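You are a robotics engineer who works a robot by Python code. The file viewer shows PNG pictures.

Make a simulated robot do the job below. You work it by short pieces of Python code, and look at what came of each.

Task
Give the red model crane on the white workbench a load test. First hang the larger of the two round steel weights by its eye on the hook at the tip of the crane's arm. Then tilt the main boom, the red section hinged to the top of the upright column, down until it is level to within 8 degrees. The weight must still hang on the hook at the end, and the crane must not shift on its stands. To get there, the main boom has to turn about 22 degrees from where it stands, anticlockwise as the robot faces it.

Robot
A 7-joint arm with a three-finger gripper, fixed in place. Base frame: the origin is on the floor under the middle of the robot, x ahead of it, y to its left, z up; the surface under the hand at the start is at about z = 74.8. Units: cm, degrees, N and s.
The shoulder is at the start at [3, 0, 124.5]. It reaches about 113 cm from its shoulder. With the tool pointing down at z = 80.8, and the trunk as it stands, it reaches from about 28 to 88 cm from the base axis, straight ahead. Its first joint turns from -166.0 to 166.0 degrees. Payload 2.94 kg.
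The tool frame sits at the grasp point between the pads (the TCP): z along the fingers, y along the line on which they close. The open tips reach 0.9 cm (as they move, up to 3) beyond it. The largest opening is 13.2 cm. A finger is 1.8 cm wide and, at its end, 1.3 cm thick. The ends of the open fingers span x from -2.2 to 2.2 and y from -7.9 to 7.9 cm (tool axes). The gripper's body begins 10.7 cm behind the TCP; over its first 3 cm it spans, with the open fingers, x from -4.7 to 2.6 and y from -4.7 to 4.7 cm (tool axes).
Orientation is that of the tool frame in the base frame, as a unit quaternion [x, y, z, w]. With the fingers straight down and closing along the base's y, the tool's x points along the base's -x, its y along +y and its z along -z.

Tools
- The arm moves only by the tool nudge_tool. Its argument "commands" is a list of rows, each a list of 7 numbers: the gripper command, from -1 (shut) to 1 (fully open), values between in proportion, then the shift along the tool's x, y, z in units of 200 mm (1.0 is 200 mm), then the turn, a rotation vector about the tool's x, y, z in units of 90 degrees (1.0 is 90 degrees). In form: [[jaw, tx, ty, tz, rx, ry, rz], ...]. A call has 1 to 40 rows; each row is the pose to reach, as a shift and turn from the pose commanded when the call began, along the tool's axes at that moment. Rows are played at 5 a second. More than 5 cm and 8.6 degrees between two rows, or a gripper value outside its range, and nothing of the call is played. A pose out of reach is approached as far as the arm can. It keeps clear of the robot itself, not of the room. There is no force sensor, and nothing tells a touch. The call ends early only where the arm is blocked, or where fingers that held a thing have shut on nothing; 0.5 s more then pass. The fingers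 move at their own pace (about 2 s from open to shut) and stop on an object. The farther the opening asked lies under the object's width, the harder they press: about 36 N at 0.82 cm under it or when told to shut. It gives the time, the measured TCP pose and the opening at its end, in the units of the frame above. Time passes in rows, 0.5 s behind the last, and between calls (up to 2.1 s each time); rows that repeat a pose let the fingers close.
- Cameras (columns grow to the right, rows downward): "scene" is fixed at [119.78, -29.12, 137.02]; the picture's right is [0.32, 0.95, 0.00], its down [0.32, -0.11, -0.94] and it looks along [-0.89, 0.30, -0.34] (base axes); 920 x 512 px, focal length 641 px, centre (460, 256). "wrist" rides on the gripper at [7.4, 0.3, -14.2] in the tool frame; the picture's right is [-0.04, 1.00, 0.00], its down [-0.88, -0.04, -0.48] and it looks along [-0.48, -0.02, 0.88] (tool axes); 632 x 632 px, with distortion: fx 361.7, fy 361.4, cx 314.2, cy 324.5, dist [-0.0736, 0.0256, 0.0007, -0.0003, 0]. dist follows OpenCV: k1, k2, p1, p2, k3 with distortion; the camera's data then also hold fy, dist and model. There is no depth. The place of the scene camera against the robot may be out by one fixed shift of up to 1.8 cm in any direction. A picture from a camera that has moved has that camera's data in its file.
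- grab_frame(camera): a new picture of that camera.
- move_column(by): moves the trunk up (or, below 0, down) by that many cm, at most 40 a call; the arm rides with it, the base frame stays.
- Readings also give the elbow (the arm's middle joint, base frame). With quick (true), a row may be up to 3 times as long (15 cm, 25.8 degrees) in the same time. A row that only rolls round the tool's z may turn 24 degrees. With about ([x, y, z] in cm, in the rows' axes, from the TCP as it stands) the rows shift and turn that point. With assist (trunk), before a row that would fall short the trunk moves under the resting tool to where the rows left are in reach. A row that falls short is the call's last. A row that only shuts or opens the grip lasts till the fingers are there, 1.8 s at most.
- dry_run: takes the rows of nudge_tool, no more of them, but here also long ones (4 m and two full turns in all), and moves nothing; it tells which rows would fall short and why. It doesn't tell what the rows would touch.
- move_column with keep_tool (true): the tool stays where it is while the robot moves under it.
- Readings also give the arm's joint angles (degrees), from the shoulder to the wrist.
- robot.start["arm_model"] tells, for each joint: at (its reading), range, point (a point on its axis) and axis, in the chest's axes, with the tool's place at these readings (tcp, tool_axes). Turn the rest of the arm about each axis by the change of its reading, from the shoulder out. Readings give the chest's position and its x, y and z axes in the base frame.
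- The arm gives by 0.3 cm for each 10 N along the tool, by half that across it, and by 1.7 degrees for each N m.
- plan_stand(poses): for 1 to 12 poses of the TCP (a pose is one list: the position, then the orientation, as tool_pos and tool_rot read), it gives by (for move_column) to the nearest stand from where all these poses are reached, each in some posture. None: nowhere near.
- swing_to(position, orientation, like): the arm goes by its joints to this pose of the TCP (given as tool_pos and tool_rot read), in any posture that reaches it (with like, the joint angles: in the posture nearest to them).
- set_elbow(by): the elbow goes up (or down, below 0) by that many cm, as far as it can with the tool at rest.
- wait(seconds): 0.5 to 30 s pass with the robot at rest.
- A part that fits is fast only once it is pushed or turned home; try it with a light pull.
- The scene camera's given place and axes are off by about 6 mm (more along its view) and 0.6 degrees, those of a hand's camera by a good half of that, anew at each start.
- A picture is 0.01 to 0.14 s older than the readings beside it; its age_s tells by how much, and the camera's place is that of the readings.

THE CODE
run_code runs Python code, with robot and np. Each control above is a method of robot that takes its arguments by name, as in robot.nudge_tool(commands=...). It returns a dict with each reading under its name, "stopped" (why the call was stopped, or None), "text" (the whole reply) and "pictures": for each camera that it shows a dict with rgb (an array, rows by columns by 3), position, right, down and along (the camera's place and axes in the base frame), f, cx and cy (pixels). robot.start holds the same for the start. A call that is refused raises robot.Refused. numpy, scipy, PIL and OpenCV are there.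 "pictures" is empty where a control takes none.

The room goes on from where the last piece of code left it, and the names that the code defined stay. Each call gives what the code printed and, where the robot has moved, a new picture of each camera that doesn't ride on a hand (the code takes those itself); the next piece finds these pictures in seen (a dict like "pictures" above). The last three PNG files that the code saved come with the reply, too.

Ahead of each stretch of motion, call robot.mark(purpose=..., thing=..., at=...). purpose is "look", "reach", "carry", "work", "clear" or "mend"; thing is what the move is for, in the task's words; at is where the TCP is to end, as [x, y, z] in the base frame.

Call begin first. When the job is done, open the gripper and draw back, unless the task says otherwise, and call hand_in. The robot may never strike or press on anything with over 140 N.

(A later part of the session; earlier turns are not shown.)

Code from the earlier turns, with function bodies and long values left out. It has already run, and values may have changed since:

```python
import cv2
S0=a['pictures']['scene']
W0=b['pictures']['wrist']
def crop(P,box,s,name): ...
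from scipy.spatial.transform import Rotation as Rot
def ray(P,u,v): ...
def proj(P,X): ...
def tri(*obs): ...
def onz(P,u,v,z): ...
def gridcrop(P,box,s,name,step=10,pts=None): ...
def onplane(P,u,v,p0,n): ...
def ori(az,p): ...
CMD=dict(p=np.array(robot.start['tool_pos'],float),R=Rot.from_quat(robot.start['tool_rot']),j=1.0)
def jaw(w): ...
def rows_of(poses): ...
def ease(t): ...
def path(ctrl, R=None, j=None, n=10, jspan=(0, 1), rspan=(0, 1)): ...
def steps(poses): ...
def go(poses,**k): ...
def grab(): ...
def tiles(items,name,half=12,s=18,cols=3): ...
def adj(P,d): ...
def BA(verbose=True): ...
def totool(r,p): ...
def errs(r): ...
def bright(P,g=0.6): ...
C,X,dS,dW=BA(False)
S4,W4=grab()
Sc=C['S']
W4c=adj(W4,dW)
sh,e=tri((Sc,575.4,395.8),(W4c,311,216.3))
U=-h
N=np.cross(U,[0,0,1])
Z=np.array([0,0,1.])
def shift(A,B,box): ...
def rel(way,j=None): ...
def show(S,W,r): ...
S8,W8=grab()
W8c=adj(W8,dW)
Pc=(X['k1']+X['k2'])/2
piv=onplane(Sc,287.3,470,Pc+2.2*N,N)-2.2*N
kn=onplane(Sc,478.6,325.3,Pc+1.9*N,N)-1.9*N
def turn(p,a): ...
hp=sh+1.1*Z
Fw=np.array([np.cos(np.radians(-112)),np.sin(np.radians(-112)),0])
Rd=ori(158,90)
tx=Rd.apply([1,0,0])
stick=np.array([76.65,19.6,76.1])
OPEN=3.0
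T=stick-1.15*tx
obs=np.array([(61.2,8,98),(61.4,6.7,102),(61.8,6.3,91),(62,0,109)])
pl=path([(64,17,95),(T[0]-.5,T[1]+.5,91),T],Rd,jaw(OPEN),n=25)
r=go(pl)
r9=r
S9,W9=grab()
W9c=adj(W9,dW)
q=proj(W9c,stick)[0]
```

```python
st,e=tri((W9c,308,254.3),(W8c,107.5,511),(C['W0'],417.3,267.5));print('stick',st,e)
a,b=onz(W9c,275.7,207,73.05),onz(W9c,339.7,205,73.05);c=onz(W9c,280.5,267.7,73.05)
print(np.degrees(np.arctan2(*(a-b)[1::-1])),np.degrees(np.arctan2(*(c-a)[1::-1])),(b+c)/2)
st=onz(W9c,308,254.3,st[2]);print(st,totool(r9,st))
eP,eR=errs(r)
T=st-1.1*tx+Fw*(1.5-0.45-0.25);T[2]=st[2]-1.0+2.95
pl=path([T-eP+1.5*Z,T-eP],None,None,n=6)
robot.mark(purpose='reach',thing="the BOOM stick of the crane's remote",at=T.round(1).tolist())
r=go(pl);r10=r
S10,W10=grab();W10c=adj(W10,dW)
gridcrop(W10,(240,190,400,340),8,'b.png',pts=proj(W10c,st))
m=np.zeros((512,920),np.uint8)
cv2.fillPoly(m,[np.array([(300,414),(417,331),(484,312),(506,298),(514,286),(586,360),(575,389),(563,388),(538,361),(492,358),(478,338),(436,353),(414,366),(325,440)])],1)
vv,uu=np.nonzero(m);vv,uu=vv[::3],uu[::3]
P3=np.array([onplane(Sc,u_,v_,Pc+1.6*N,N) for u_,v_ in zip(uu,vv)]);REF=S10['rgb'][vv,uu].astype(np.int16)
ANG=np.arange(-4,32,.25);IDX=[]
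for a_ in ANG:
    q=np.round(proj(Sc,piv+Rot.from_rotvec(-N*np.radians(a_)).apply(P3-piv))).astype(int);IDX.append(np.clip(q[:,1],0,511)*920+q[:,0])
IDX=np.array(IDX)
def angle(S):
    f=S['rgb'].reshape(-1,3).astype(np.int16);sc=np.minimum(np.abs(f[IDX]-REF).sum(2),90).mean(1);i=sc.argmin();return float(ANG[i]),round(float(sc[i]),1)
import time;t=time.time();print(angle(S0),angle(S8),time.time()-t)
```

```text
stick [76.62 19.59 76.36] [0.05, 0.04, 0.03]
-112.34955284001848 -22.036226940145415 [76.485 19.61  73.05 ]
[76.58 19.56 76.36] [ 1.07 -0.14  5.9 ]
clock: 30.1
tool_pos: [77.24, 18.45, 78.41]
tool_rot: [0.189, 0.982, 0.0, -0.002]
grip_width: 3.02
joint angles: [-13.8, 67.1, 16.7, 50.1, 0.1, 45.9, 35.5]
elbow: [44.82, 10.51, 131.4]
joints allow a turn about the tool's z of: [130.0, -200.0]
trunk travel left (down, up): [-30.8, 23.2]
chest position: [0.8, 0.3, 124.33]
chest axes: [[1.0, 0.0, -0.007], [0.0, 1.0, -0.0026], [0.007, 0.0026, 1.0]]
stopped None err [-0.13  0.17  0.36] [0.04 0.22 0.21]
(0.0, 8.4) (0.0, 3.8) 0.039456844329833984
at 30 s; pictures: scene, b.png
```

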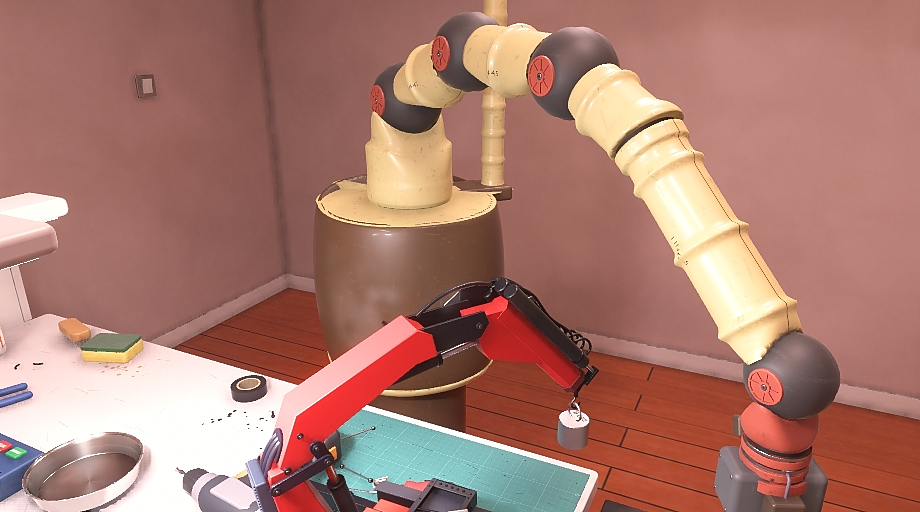

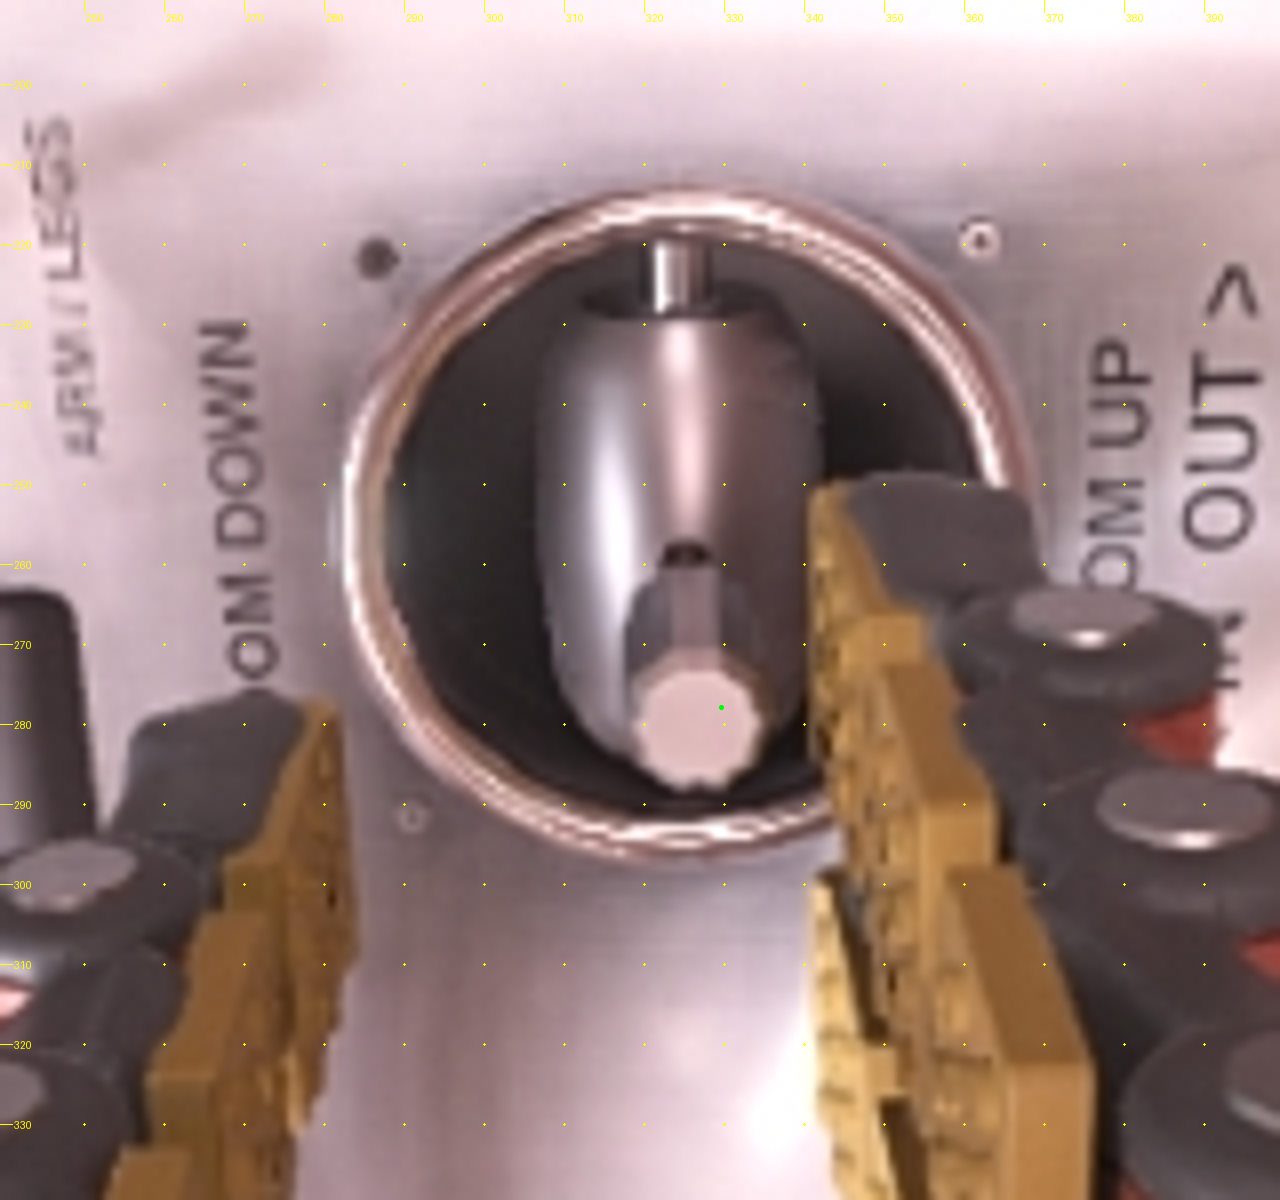

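```python
base=CMD['p'].copy()
def push(ds):
    pl=[(base+d*Fw,CMD['R'],CMD['j']) for d in ds]
    r=robot.nudge_tool(commands=rows_of(pl));CMD['p']=pl[-1][0];return r
robot.mark(purpose='work',thing='the BOOM stick, to tilt the main boom down',at=(np.array(r10['tool_pos'])+1.05*Fw).round(1).tolist())
log=[];d=1.05;TARGET=20.7
try:
    r=push([.25,.55,.85,d]);tl=t0=r['clock']
    Wp=robot.grab_frame(camera='wrist')['pictures']['wrist']
    while True:
        g=robot.grab_frame(camera='scene');S=g['pictures']['scene'];t=g.get('clock',r['clock']);a,sc=angle(S)
        log.append((t,a,sc,d))
        k=max(0,len(log)-3);rate=(a-log[k][1])/(t-log[k][0]) if len(log)>1 else a/0.7
        if a+rate*0.95>=TARGET or a<-1 or sc>70 or t-t0>30: break
        if t-tl>1.0 and rate<1.2:
            if d<1.5: d+=.25;r=push([d]);tl=r['clock'];continue
            elif rate<0.2: break
        r=robot.wait(seconds=.5)
finally:
    r=push([.55,.1,0])
print(log);print(r['text'])
S11,W11=grab();print(angle(S11))
gridcrop(Wp,(180,160,470,400),4.5,'a.png',step=20);gridcrop(W11,(180,160,470,400),4.5,'b.png',step=20)
```

```text
[(31.2, 2.25, 8.5, 1.05), (31.9, 6.75, 11.0, 1.05), (32.5, 11.25, 12.8, 1.05), (33.2, 15.5, 15.6, 1.05)]
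clock: 34.2
tool_pos: [77.24, 18.37, 78.23]
tool_rot: [0.188, 0.982, -0.001, -0.002]
grip_width: 3.0
joint angles: [-13.8, 66.9, 16.8, 50.3, 0.1, 45.8, 35.5]
elbow: [45.01, 10.39, 131.49]
joints allow a turn about the tool's z of: [130.0, -200.0]
trunk travel left (down, up): [-30.8, 23.2]
chest position: [0.79, 0.3, 124.33]
chest axes: [[1.0, -0.0001, -0.007], [0.0001, 1.0, -0.0026], [0.007, 0.0026, 1.0]]
(19.5, 17.2)
at 34 s; pictures: scene, a.png, b.png
```

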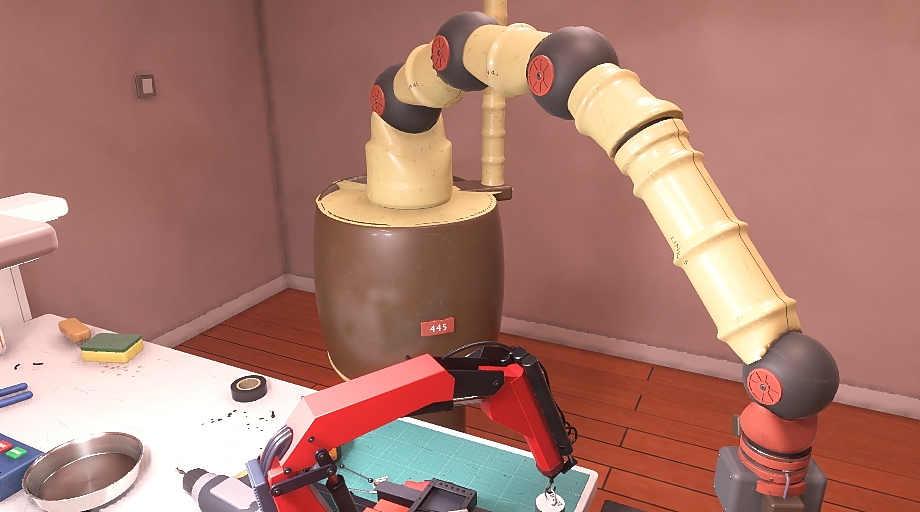

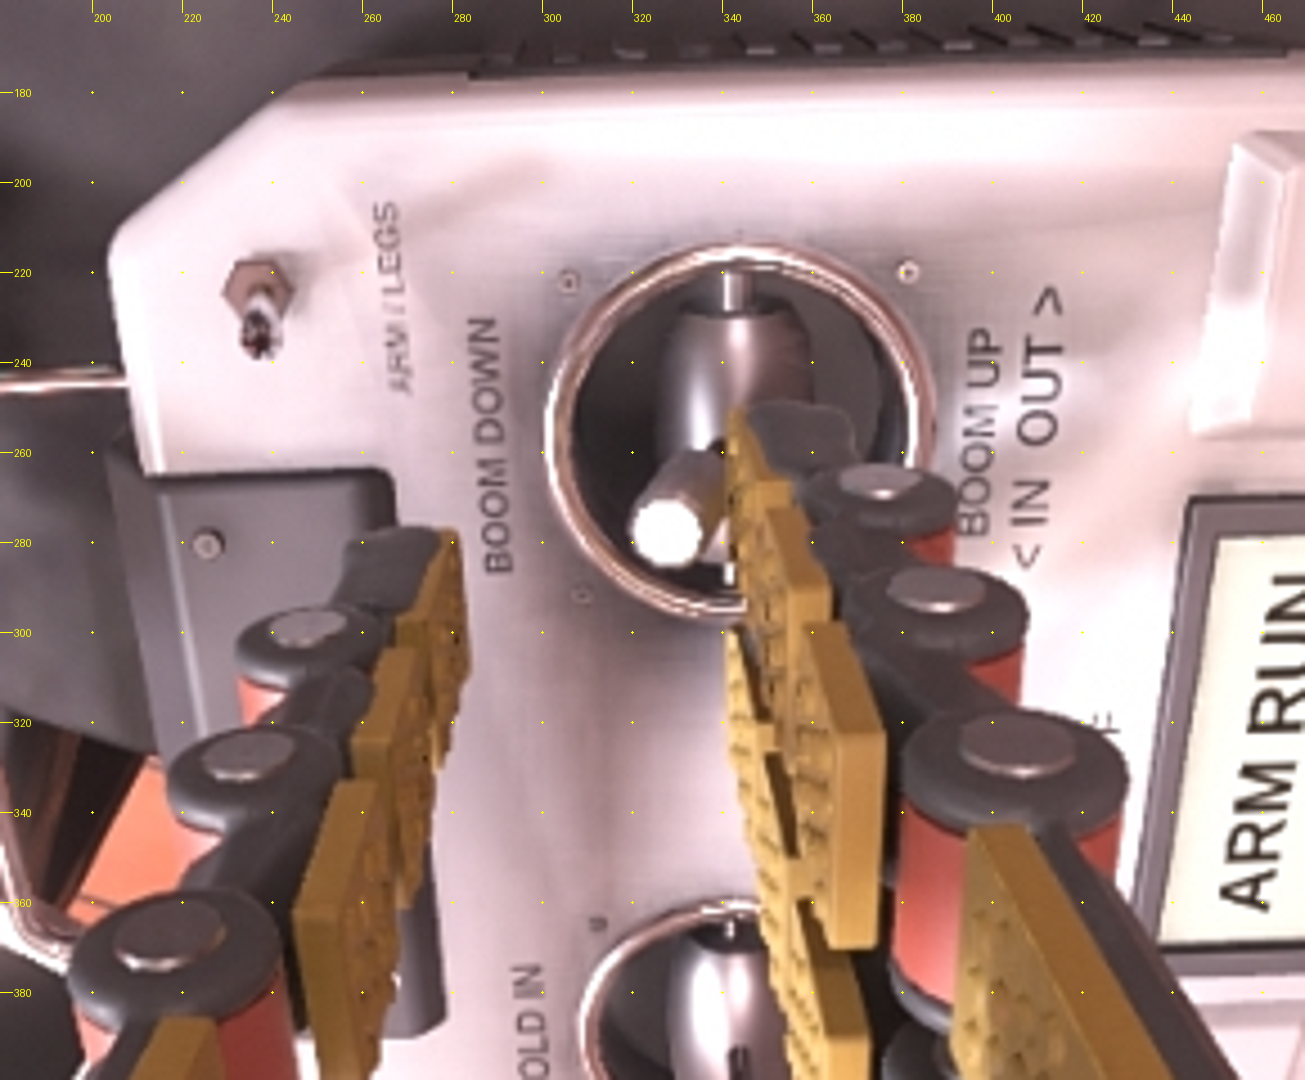

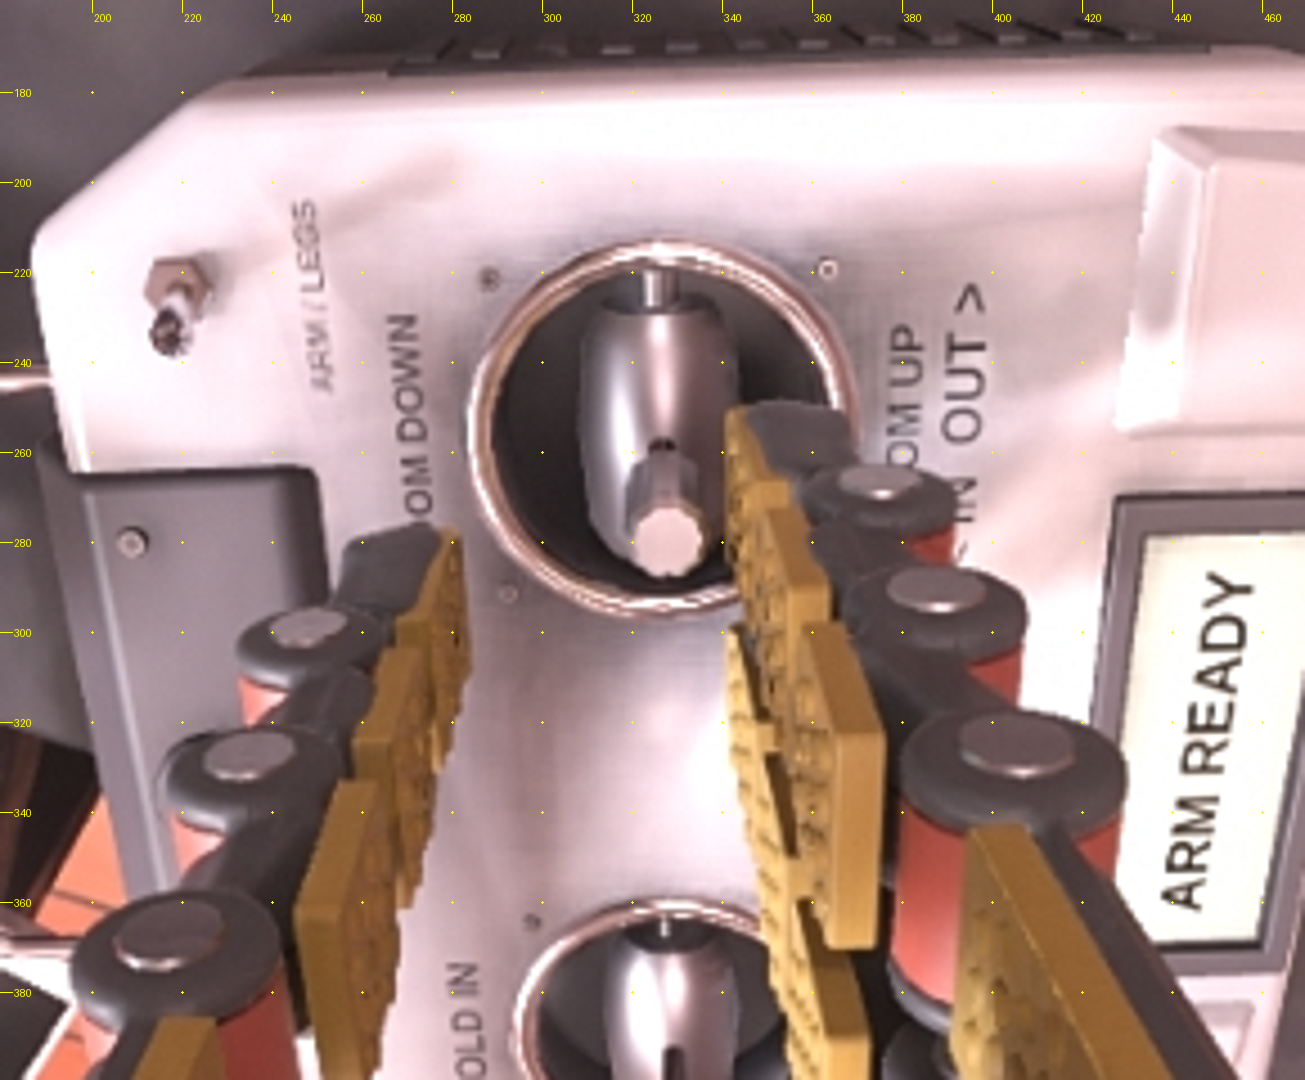

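```python
S12,W12=grab();print(angle(S12))
pts=np.array([turn(X[k],angle(S12)[0]) for k in ('k1','k2','k3','k4')]+[piv+2.2*N,turn(kn+1.9*N,angle(S12)[0])])
gridcrop(S12,(255,335,525,512),6,'a.png',step=10,pts=proj(Sc,pts))
gridcrop(S12,(520,455,590,512),16,'b.png',step=10,pts=proj(Sc,np.array([turn(hp,19.5),turn(hp,19.5)-4.2*Z])))
for bx in [(410,478,478,510),(250,460,275,510)]: print(bx,shift(S0,S12,bx))
```

```text
(19.5, 17.2)
(410, 478, 478, 510) (array([ 0.  , -0.05], dtype=float32), 0.997)
(250, 460, 275, 510) (array([-0.03, -0.01], dtype=float32), 0.998)
at 34 s; pictures: a.png, b.png
```

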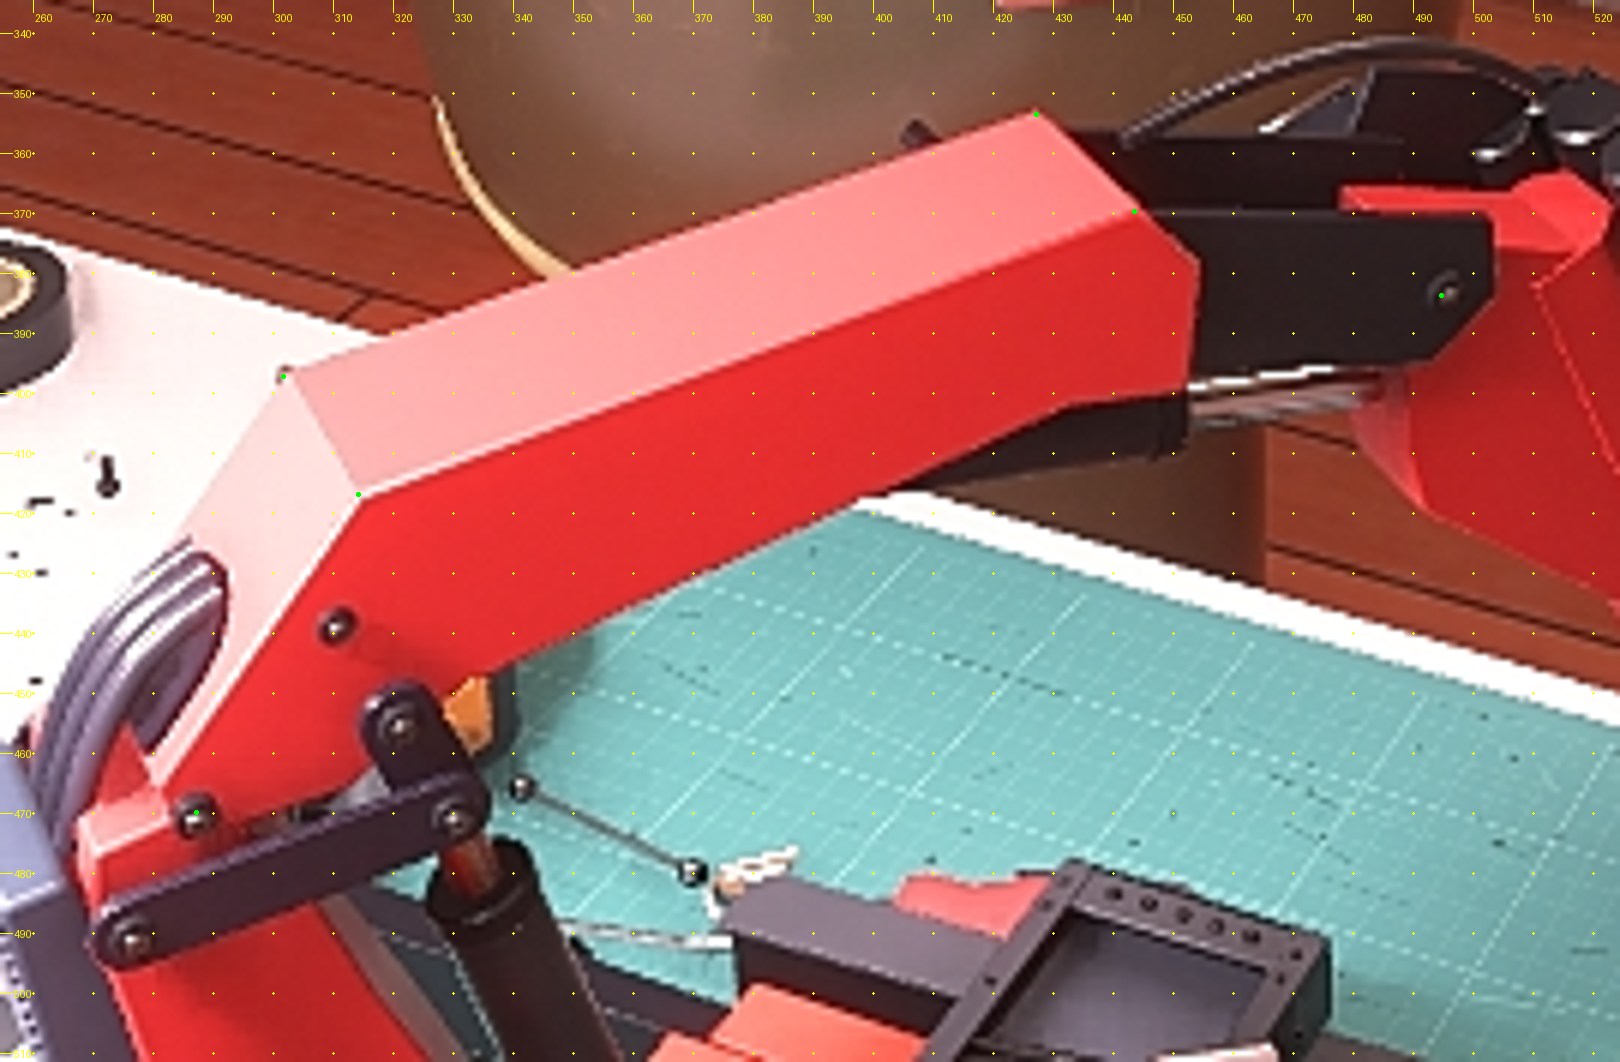

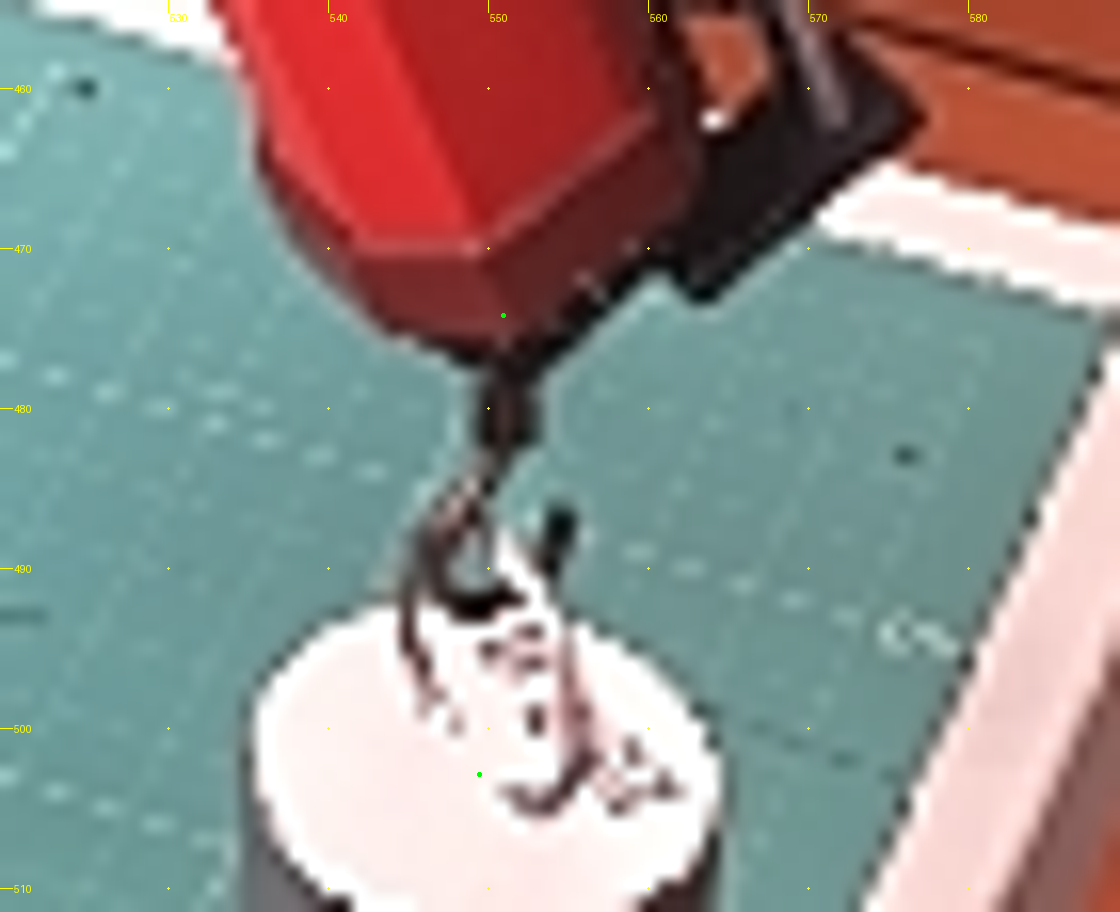

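```python
def slope(a,b,off=1.85):
    p,q=onplane(Sc,*a,Pc+off*N,N),onplane(Sc,*b,Pc+off*N,N);return round(np.degrees(np.arctan2((q-p)[2],(q-p)@U)),1)
print('top',slope((314.3,417),(443.6,369.6)),'bottom',slope((333,447),(432,402.3)),'pins',slope((287,470.3),(495,383.4)),'fork',slope((445,370),(502,370.5)))
```

```text
top 5.1 bottom 8.7 pins 6.5 fork -16.1
at 34 s; pictures: none, as the robot has not moved
```

```python
robot.mark(purpose='work',thing='the BOOM stick, to bring the main boom level',at=(np.array(r10['tool_pos'])+.65*Fw).round(1).tolist())
log=[];d=.65;TARGET=21.9
try:
    r=push([.35,d]);t0=tl=r['clock']
    while True:
        g=robot.grab_frame(camera='scene');t=g['clock'];a,sc=angle(g['pictures']['scene']);log.append((t,a,sc,d))
        rate=(a-19.5)/(t-t0+.25)
        if a+rate*.6>=TARGET or t-t0>6 or len(log)>60: break
        if t-tl>.9 and rate<.4 and d<.75: d+=.12;r=push([d]);tl=r['clock']
finally:
    r=push([.2,-.15])
print(log)
S12,W12=grab();print(angle(S12))
gridcrop(S12,(255,335,590,512),4.8,'a.png',step=10,pts=proj(Sc,np.array([turn(X[k],angle(S12)[0]) for k in ('k1','k2','k3','k4')])))
gridcrop(W12,(180,160,470,400),3,'b.png',step=20)
```

```text
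Traceback (most recent call last):
  File "code31", line 7, in <module>
    g=robot.grab_frame(camera='scene');t=g['clock'];a,sc=angle(g['pictures']['scene']);log.append((t,a,sc,d))
                                         ~^^^^^^^^^
KeyError: 'clock'
at 36 s; pictures: scene
```

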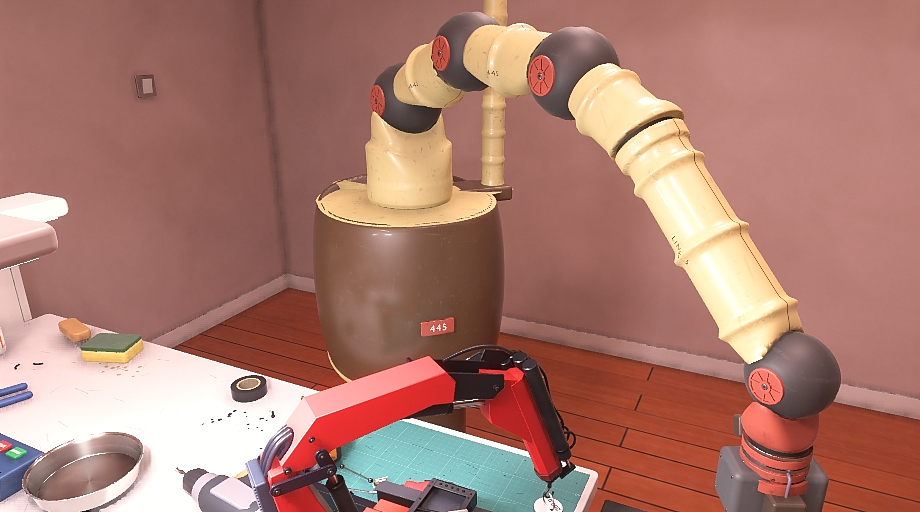

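```python
S12,W12=grab();print(angle(S12),r['tool_pos'])
gridcrop(S12,(255,335,525,512),6,'a.png',step=10,pts=proj(Sc,np.array([turn(X[k],angle(S12)[0]) for k in ('k1','k2','k3','k4')])))
gridcrop(W12,(180,160,470,400),3,'b.png',step=20)
```

```text
(20.5, 17.7) [77.3, 18.52, 78.3]
at 36 s; pictures: a.png, b.png
```

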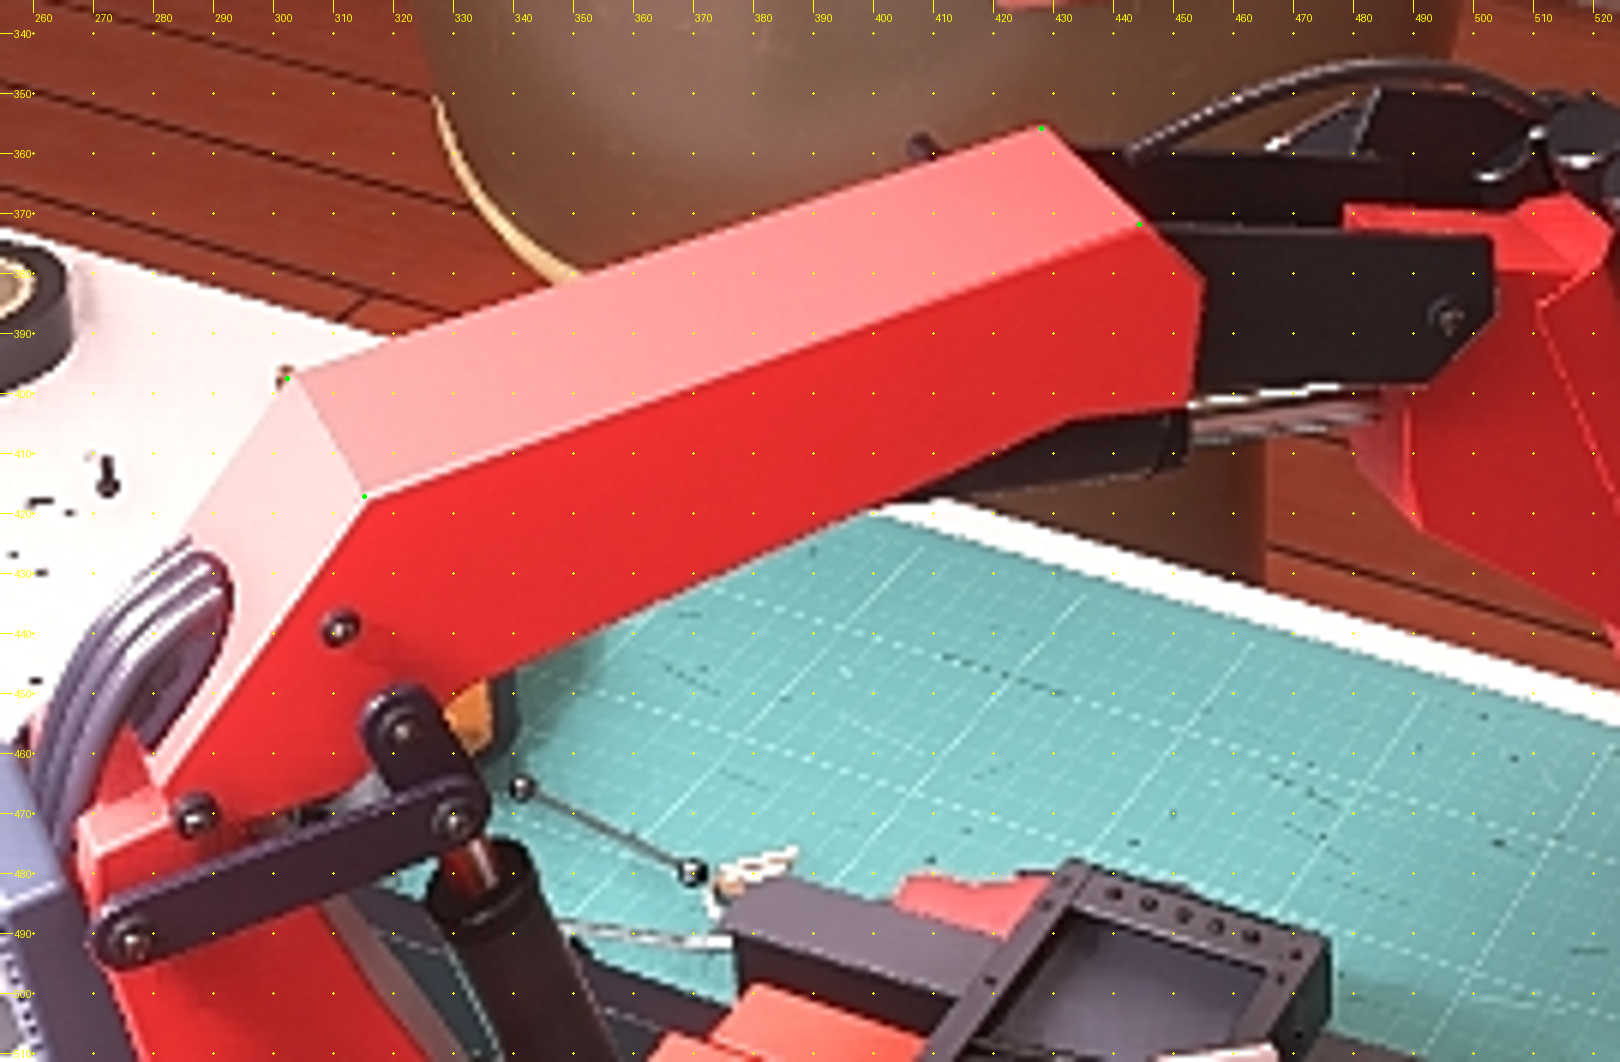

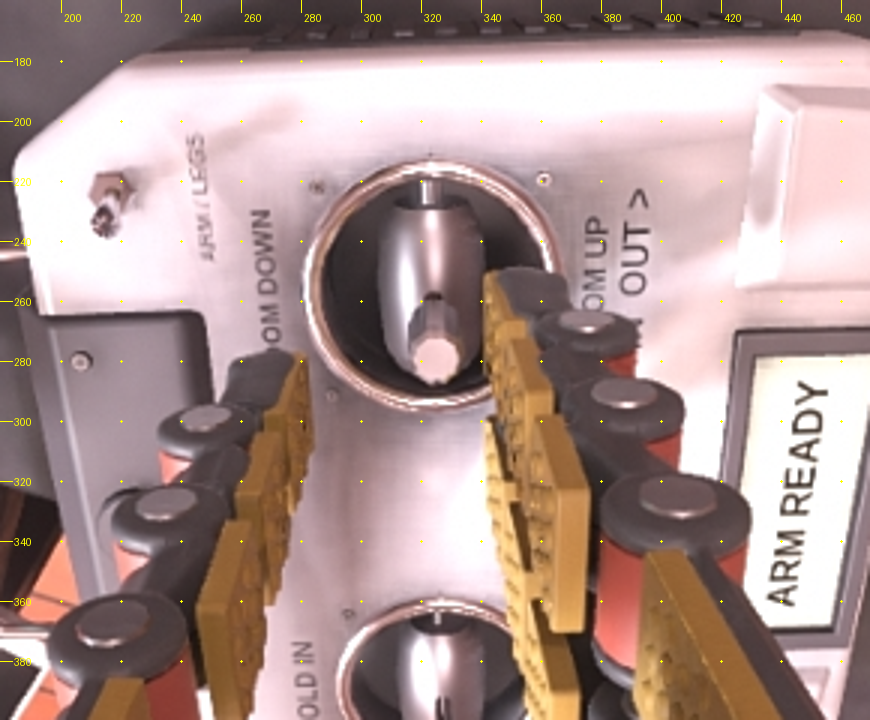

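```python
robot.mark(purpose='work',thing='the BOOM stick, to bring the main boom level',at=(np.array(r10['tool_pos'])+.65*Fw).round(1).tolist())
log=[]
try:
    r=push([.3,.65])
    for i in range(25):
        a,sc=angle(robot.grab_frame(camera='scene')['pictures']['scene']);log.append(a)
        if a>=21.5: break
finally:
    r=push([.15,-.45])
print(log)
S13,W13=grab();A=angle(S13)[0];print(A,(turn(hp,A)-7.5*Z).round(2))
gridcrop(S13,(255,335,590,512),4.8,'a.png',step=10,pts=proj(Sc,np.array([turn(X[k],A) for k in ('k1','k2','k3','k4')])))
gridcrop(W13,(180,160,470,400),3,'b.png',step=20)
```

```text
[20.75, 21.0, 21.0, 21.25, 21.25, 21.5]
22.0 [62.46  0.98 77.39]
at 38 s; pictures: scene, a.png, b.png
```

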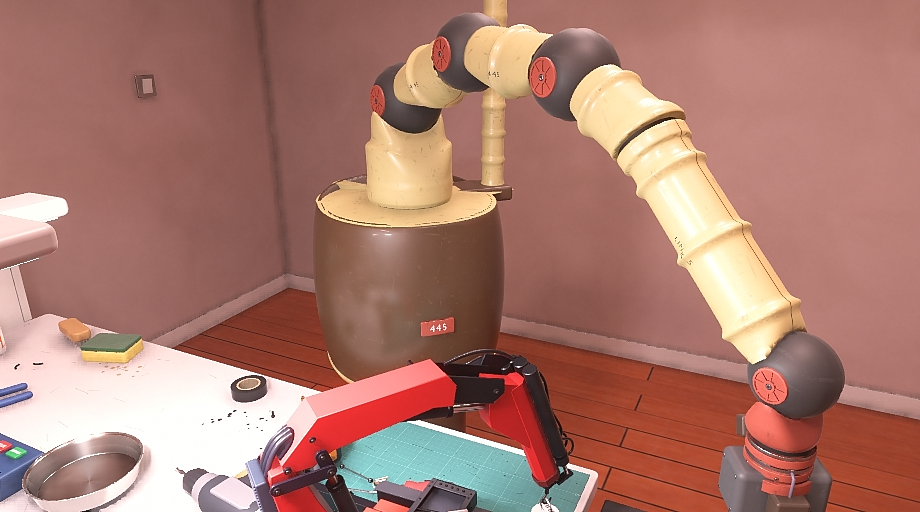

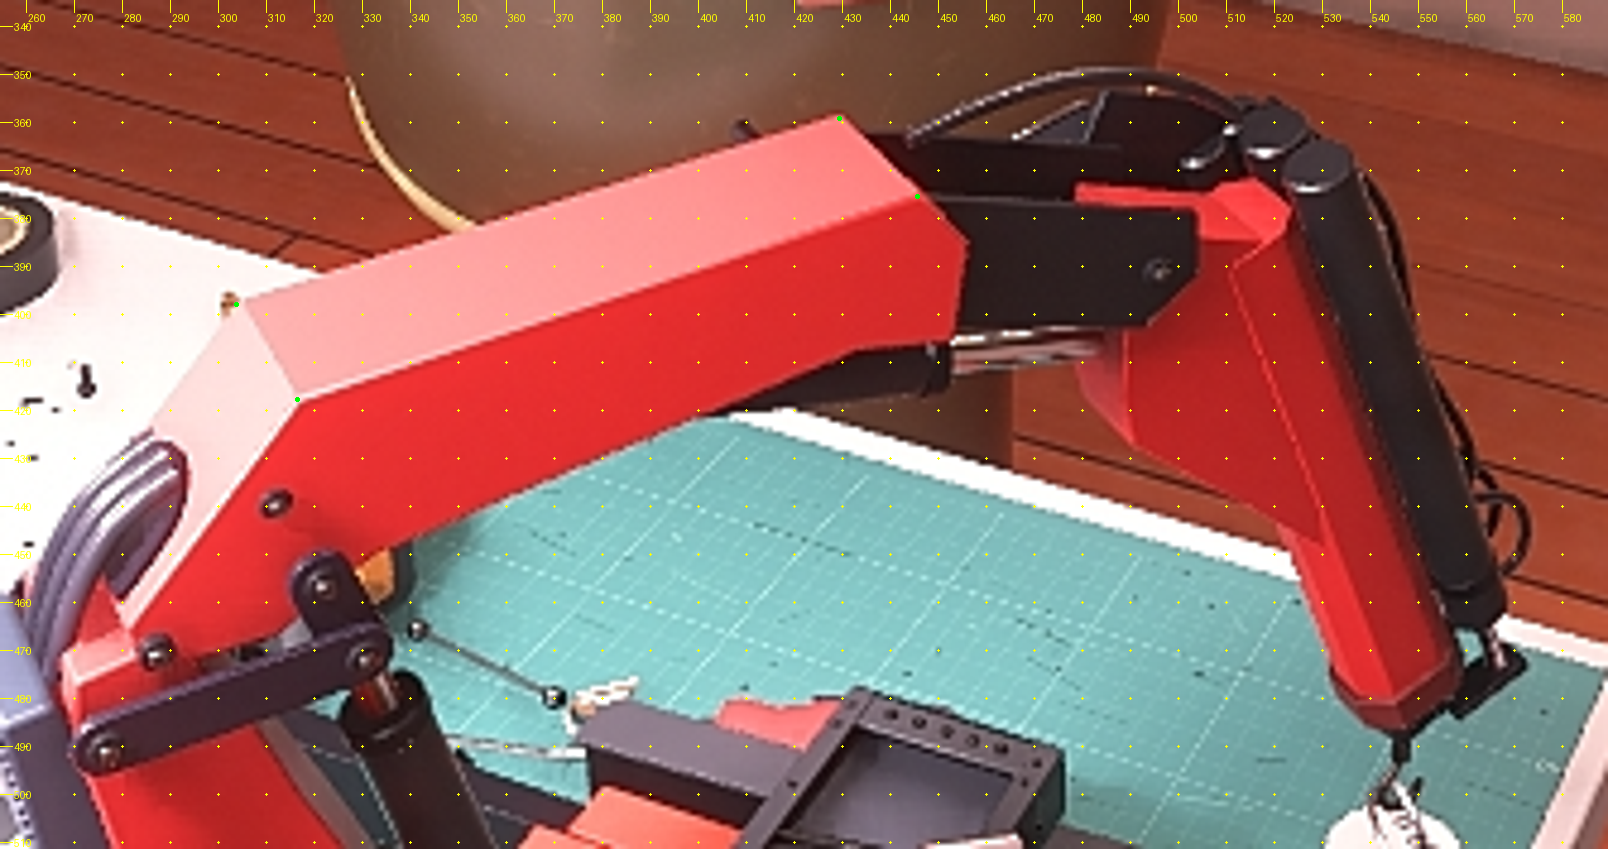

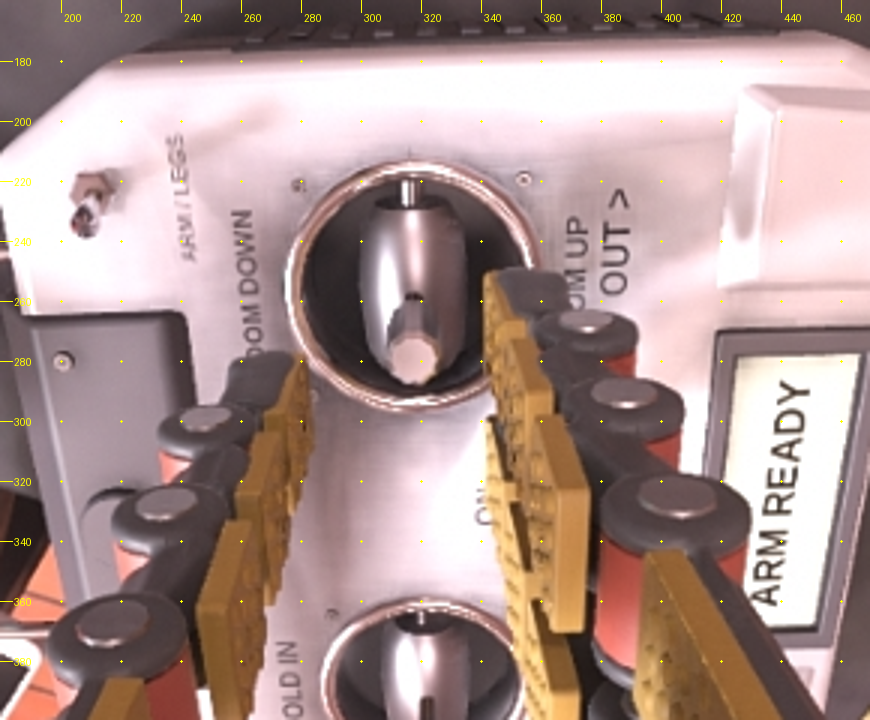

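```python
p=CMD['p']
pl=path([p+14*Z,(67,20,102)],None,1.0,n=13,jspan=(.2,1))
robot.mark(purpose='clear',thing="the crane's remote",at=[67,20,102])
r=go(pl)
S14,W14=grab();W14c=adj(W14,dW);print(angle(S14))
for bx in [(410,478,478,510),(250,460,275,510)]: print(bx,shift(S0,S14,bx))
crop(W14,(0,0,632,632),2.2,'a.png')
q=proj(W14c,turn(hp,22)-6*Z)[0].astype(int)
gridcrop(bright(W14,.8),(q[0]-50,q[1]-50,q[0]+50,q[1]+50),11,'b.png',pts=proj(W14c,np.array([turn(hp,22)-4.3*Z,turn(hp,22)-7.4*Z,(62.16,-1.39,79.24)])))
```

```text
clock: 41.1
tool_pos: [67.0, 20.04, 102.23]
tool_rot: [0.191, 0.982, 0.002, 0.001]
grip_width: 13.19
joint angles: [-17.3, 31.6, 21.8, 77.6, 0.1, 48.3, 39.2]
elbow: [33.49, 9.54, 153.58]
joints allow a turn about the tool's z of: [130.0, -210.0]
trunk travel left (down, up): [-30.8, 23.2]
chest position: [0.76, 0.19, 124.35]
chest axes: [[1.0, 0.0, -0.0057], [0.0, 1.0, -0.0026], [0.0057, 0.0026, 1.0]]
stopped None err [0.   0.04 0.23] [ 0.2  -0.16 -0.01]
(22.0, 17.3)
(410, 478, 478, 510) (array([ 0.  , -0.03], dtype=float32), 0.997)
(250, 460, 275, 510) (array([ 0.  , -0.01], dtype=float32), 0.998)
at 41 s; pictures: scene, a.png, b.png
```

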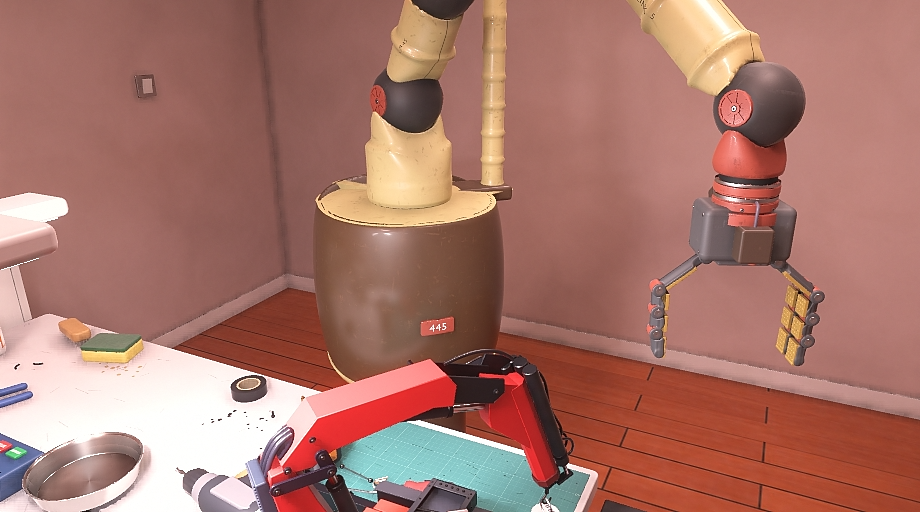

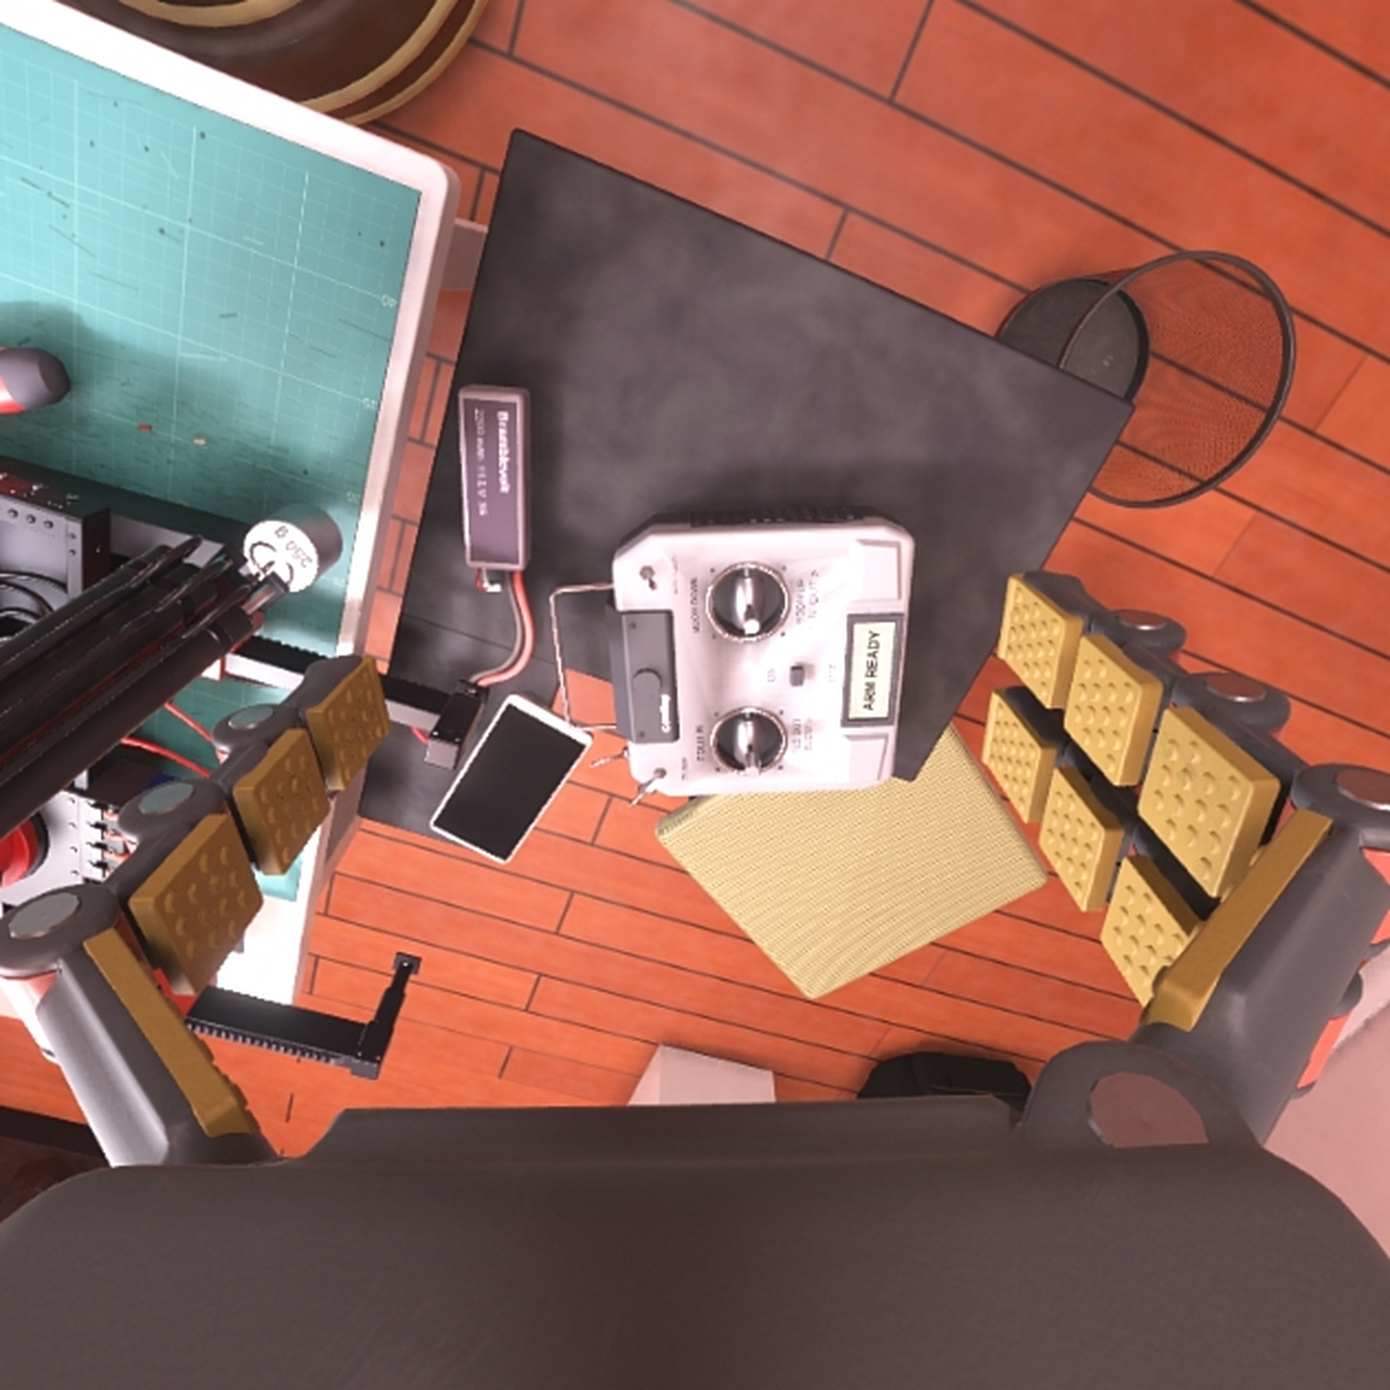

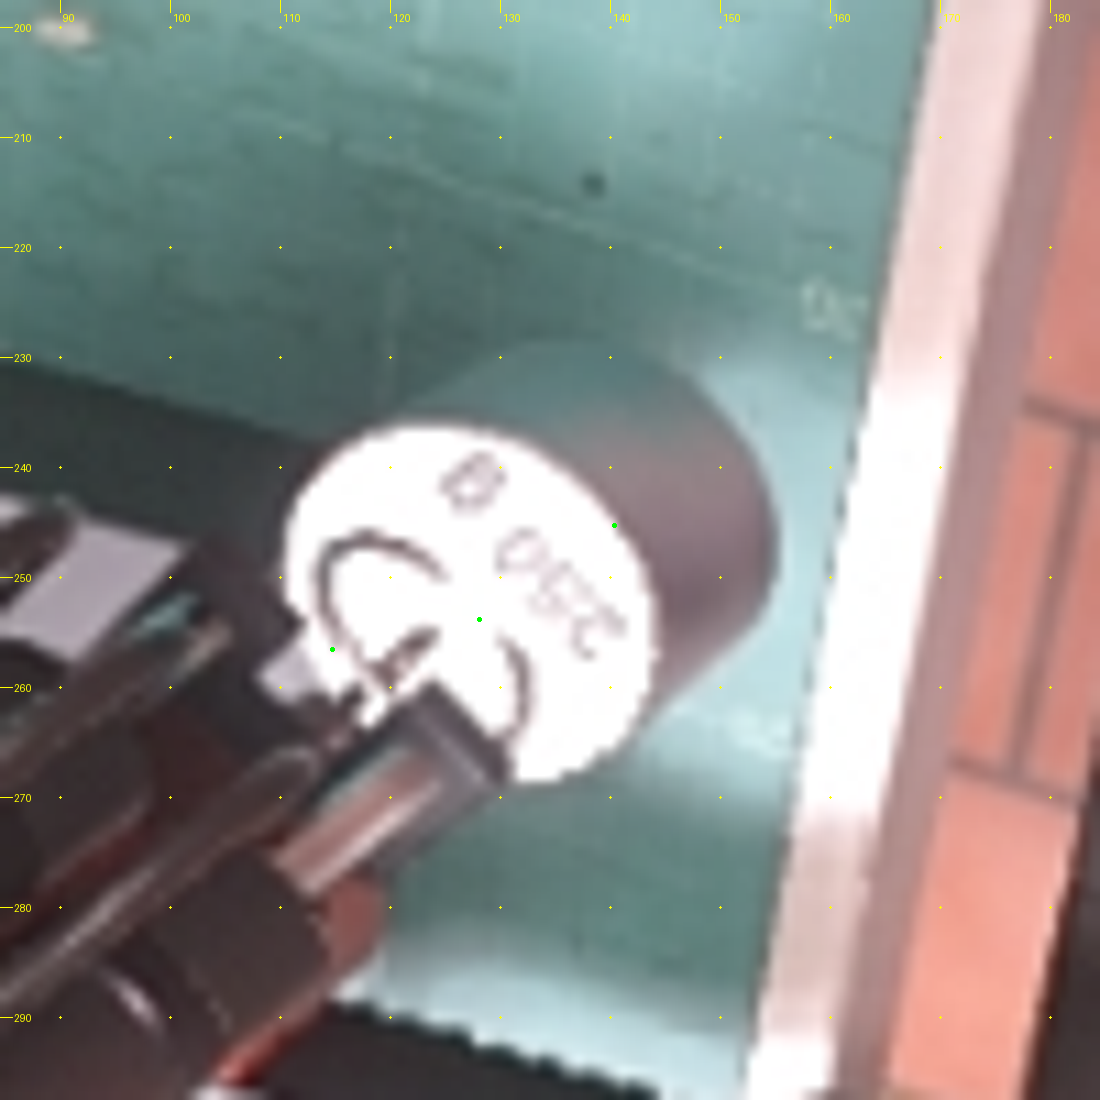

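Request:
hand_in()

```text
Handed in.
```

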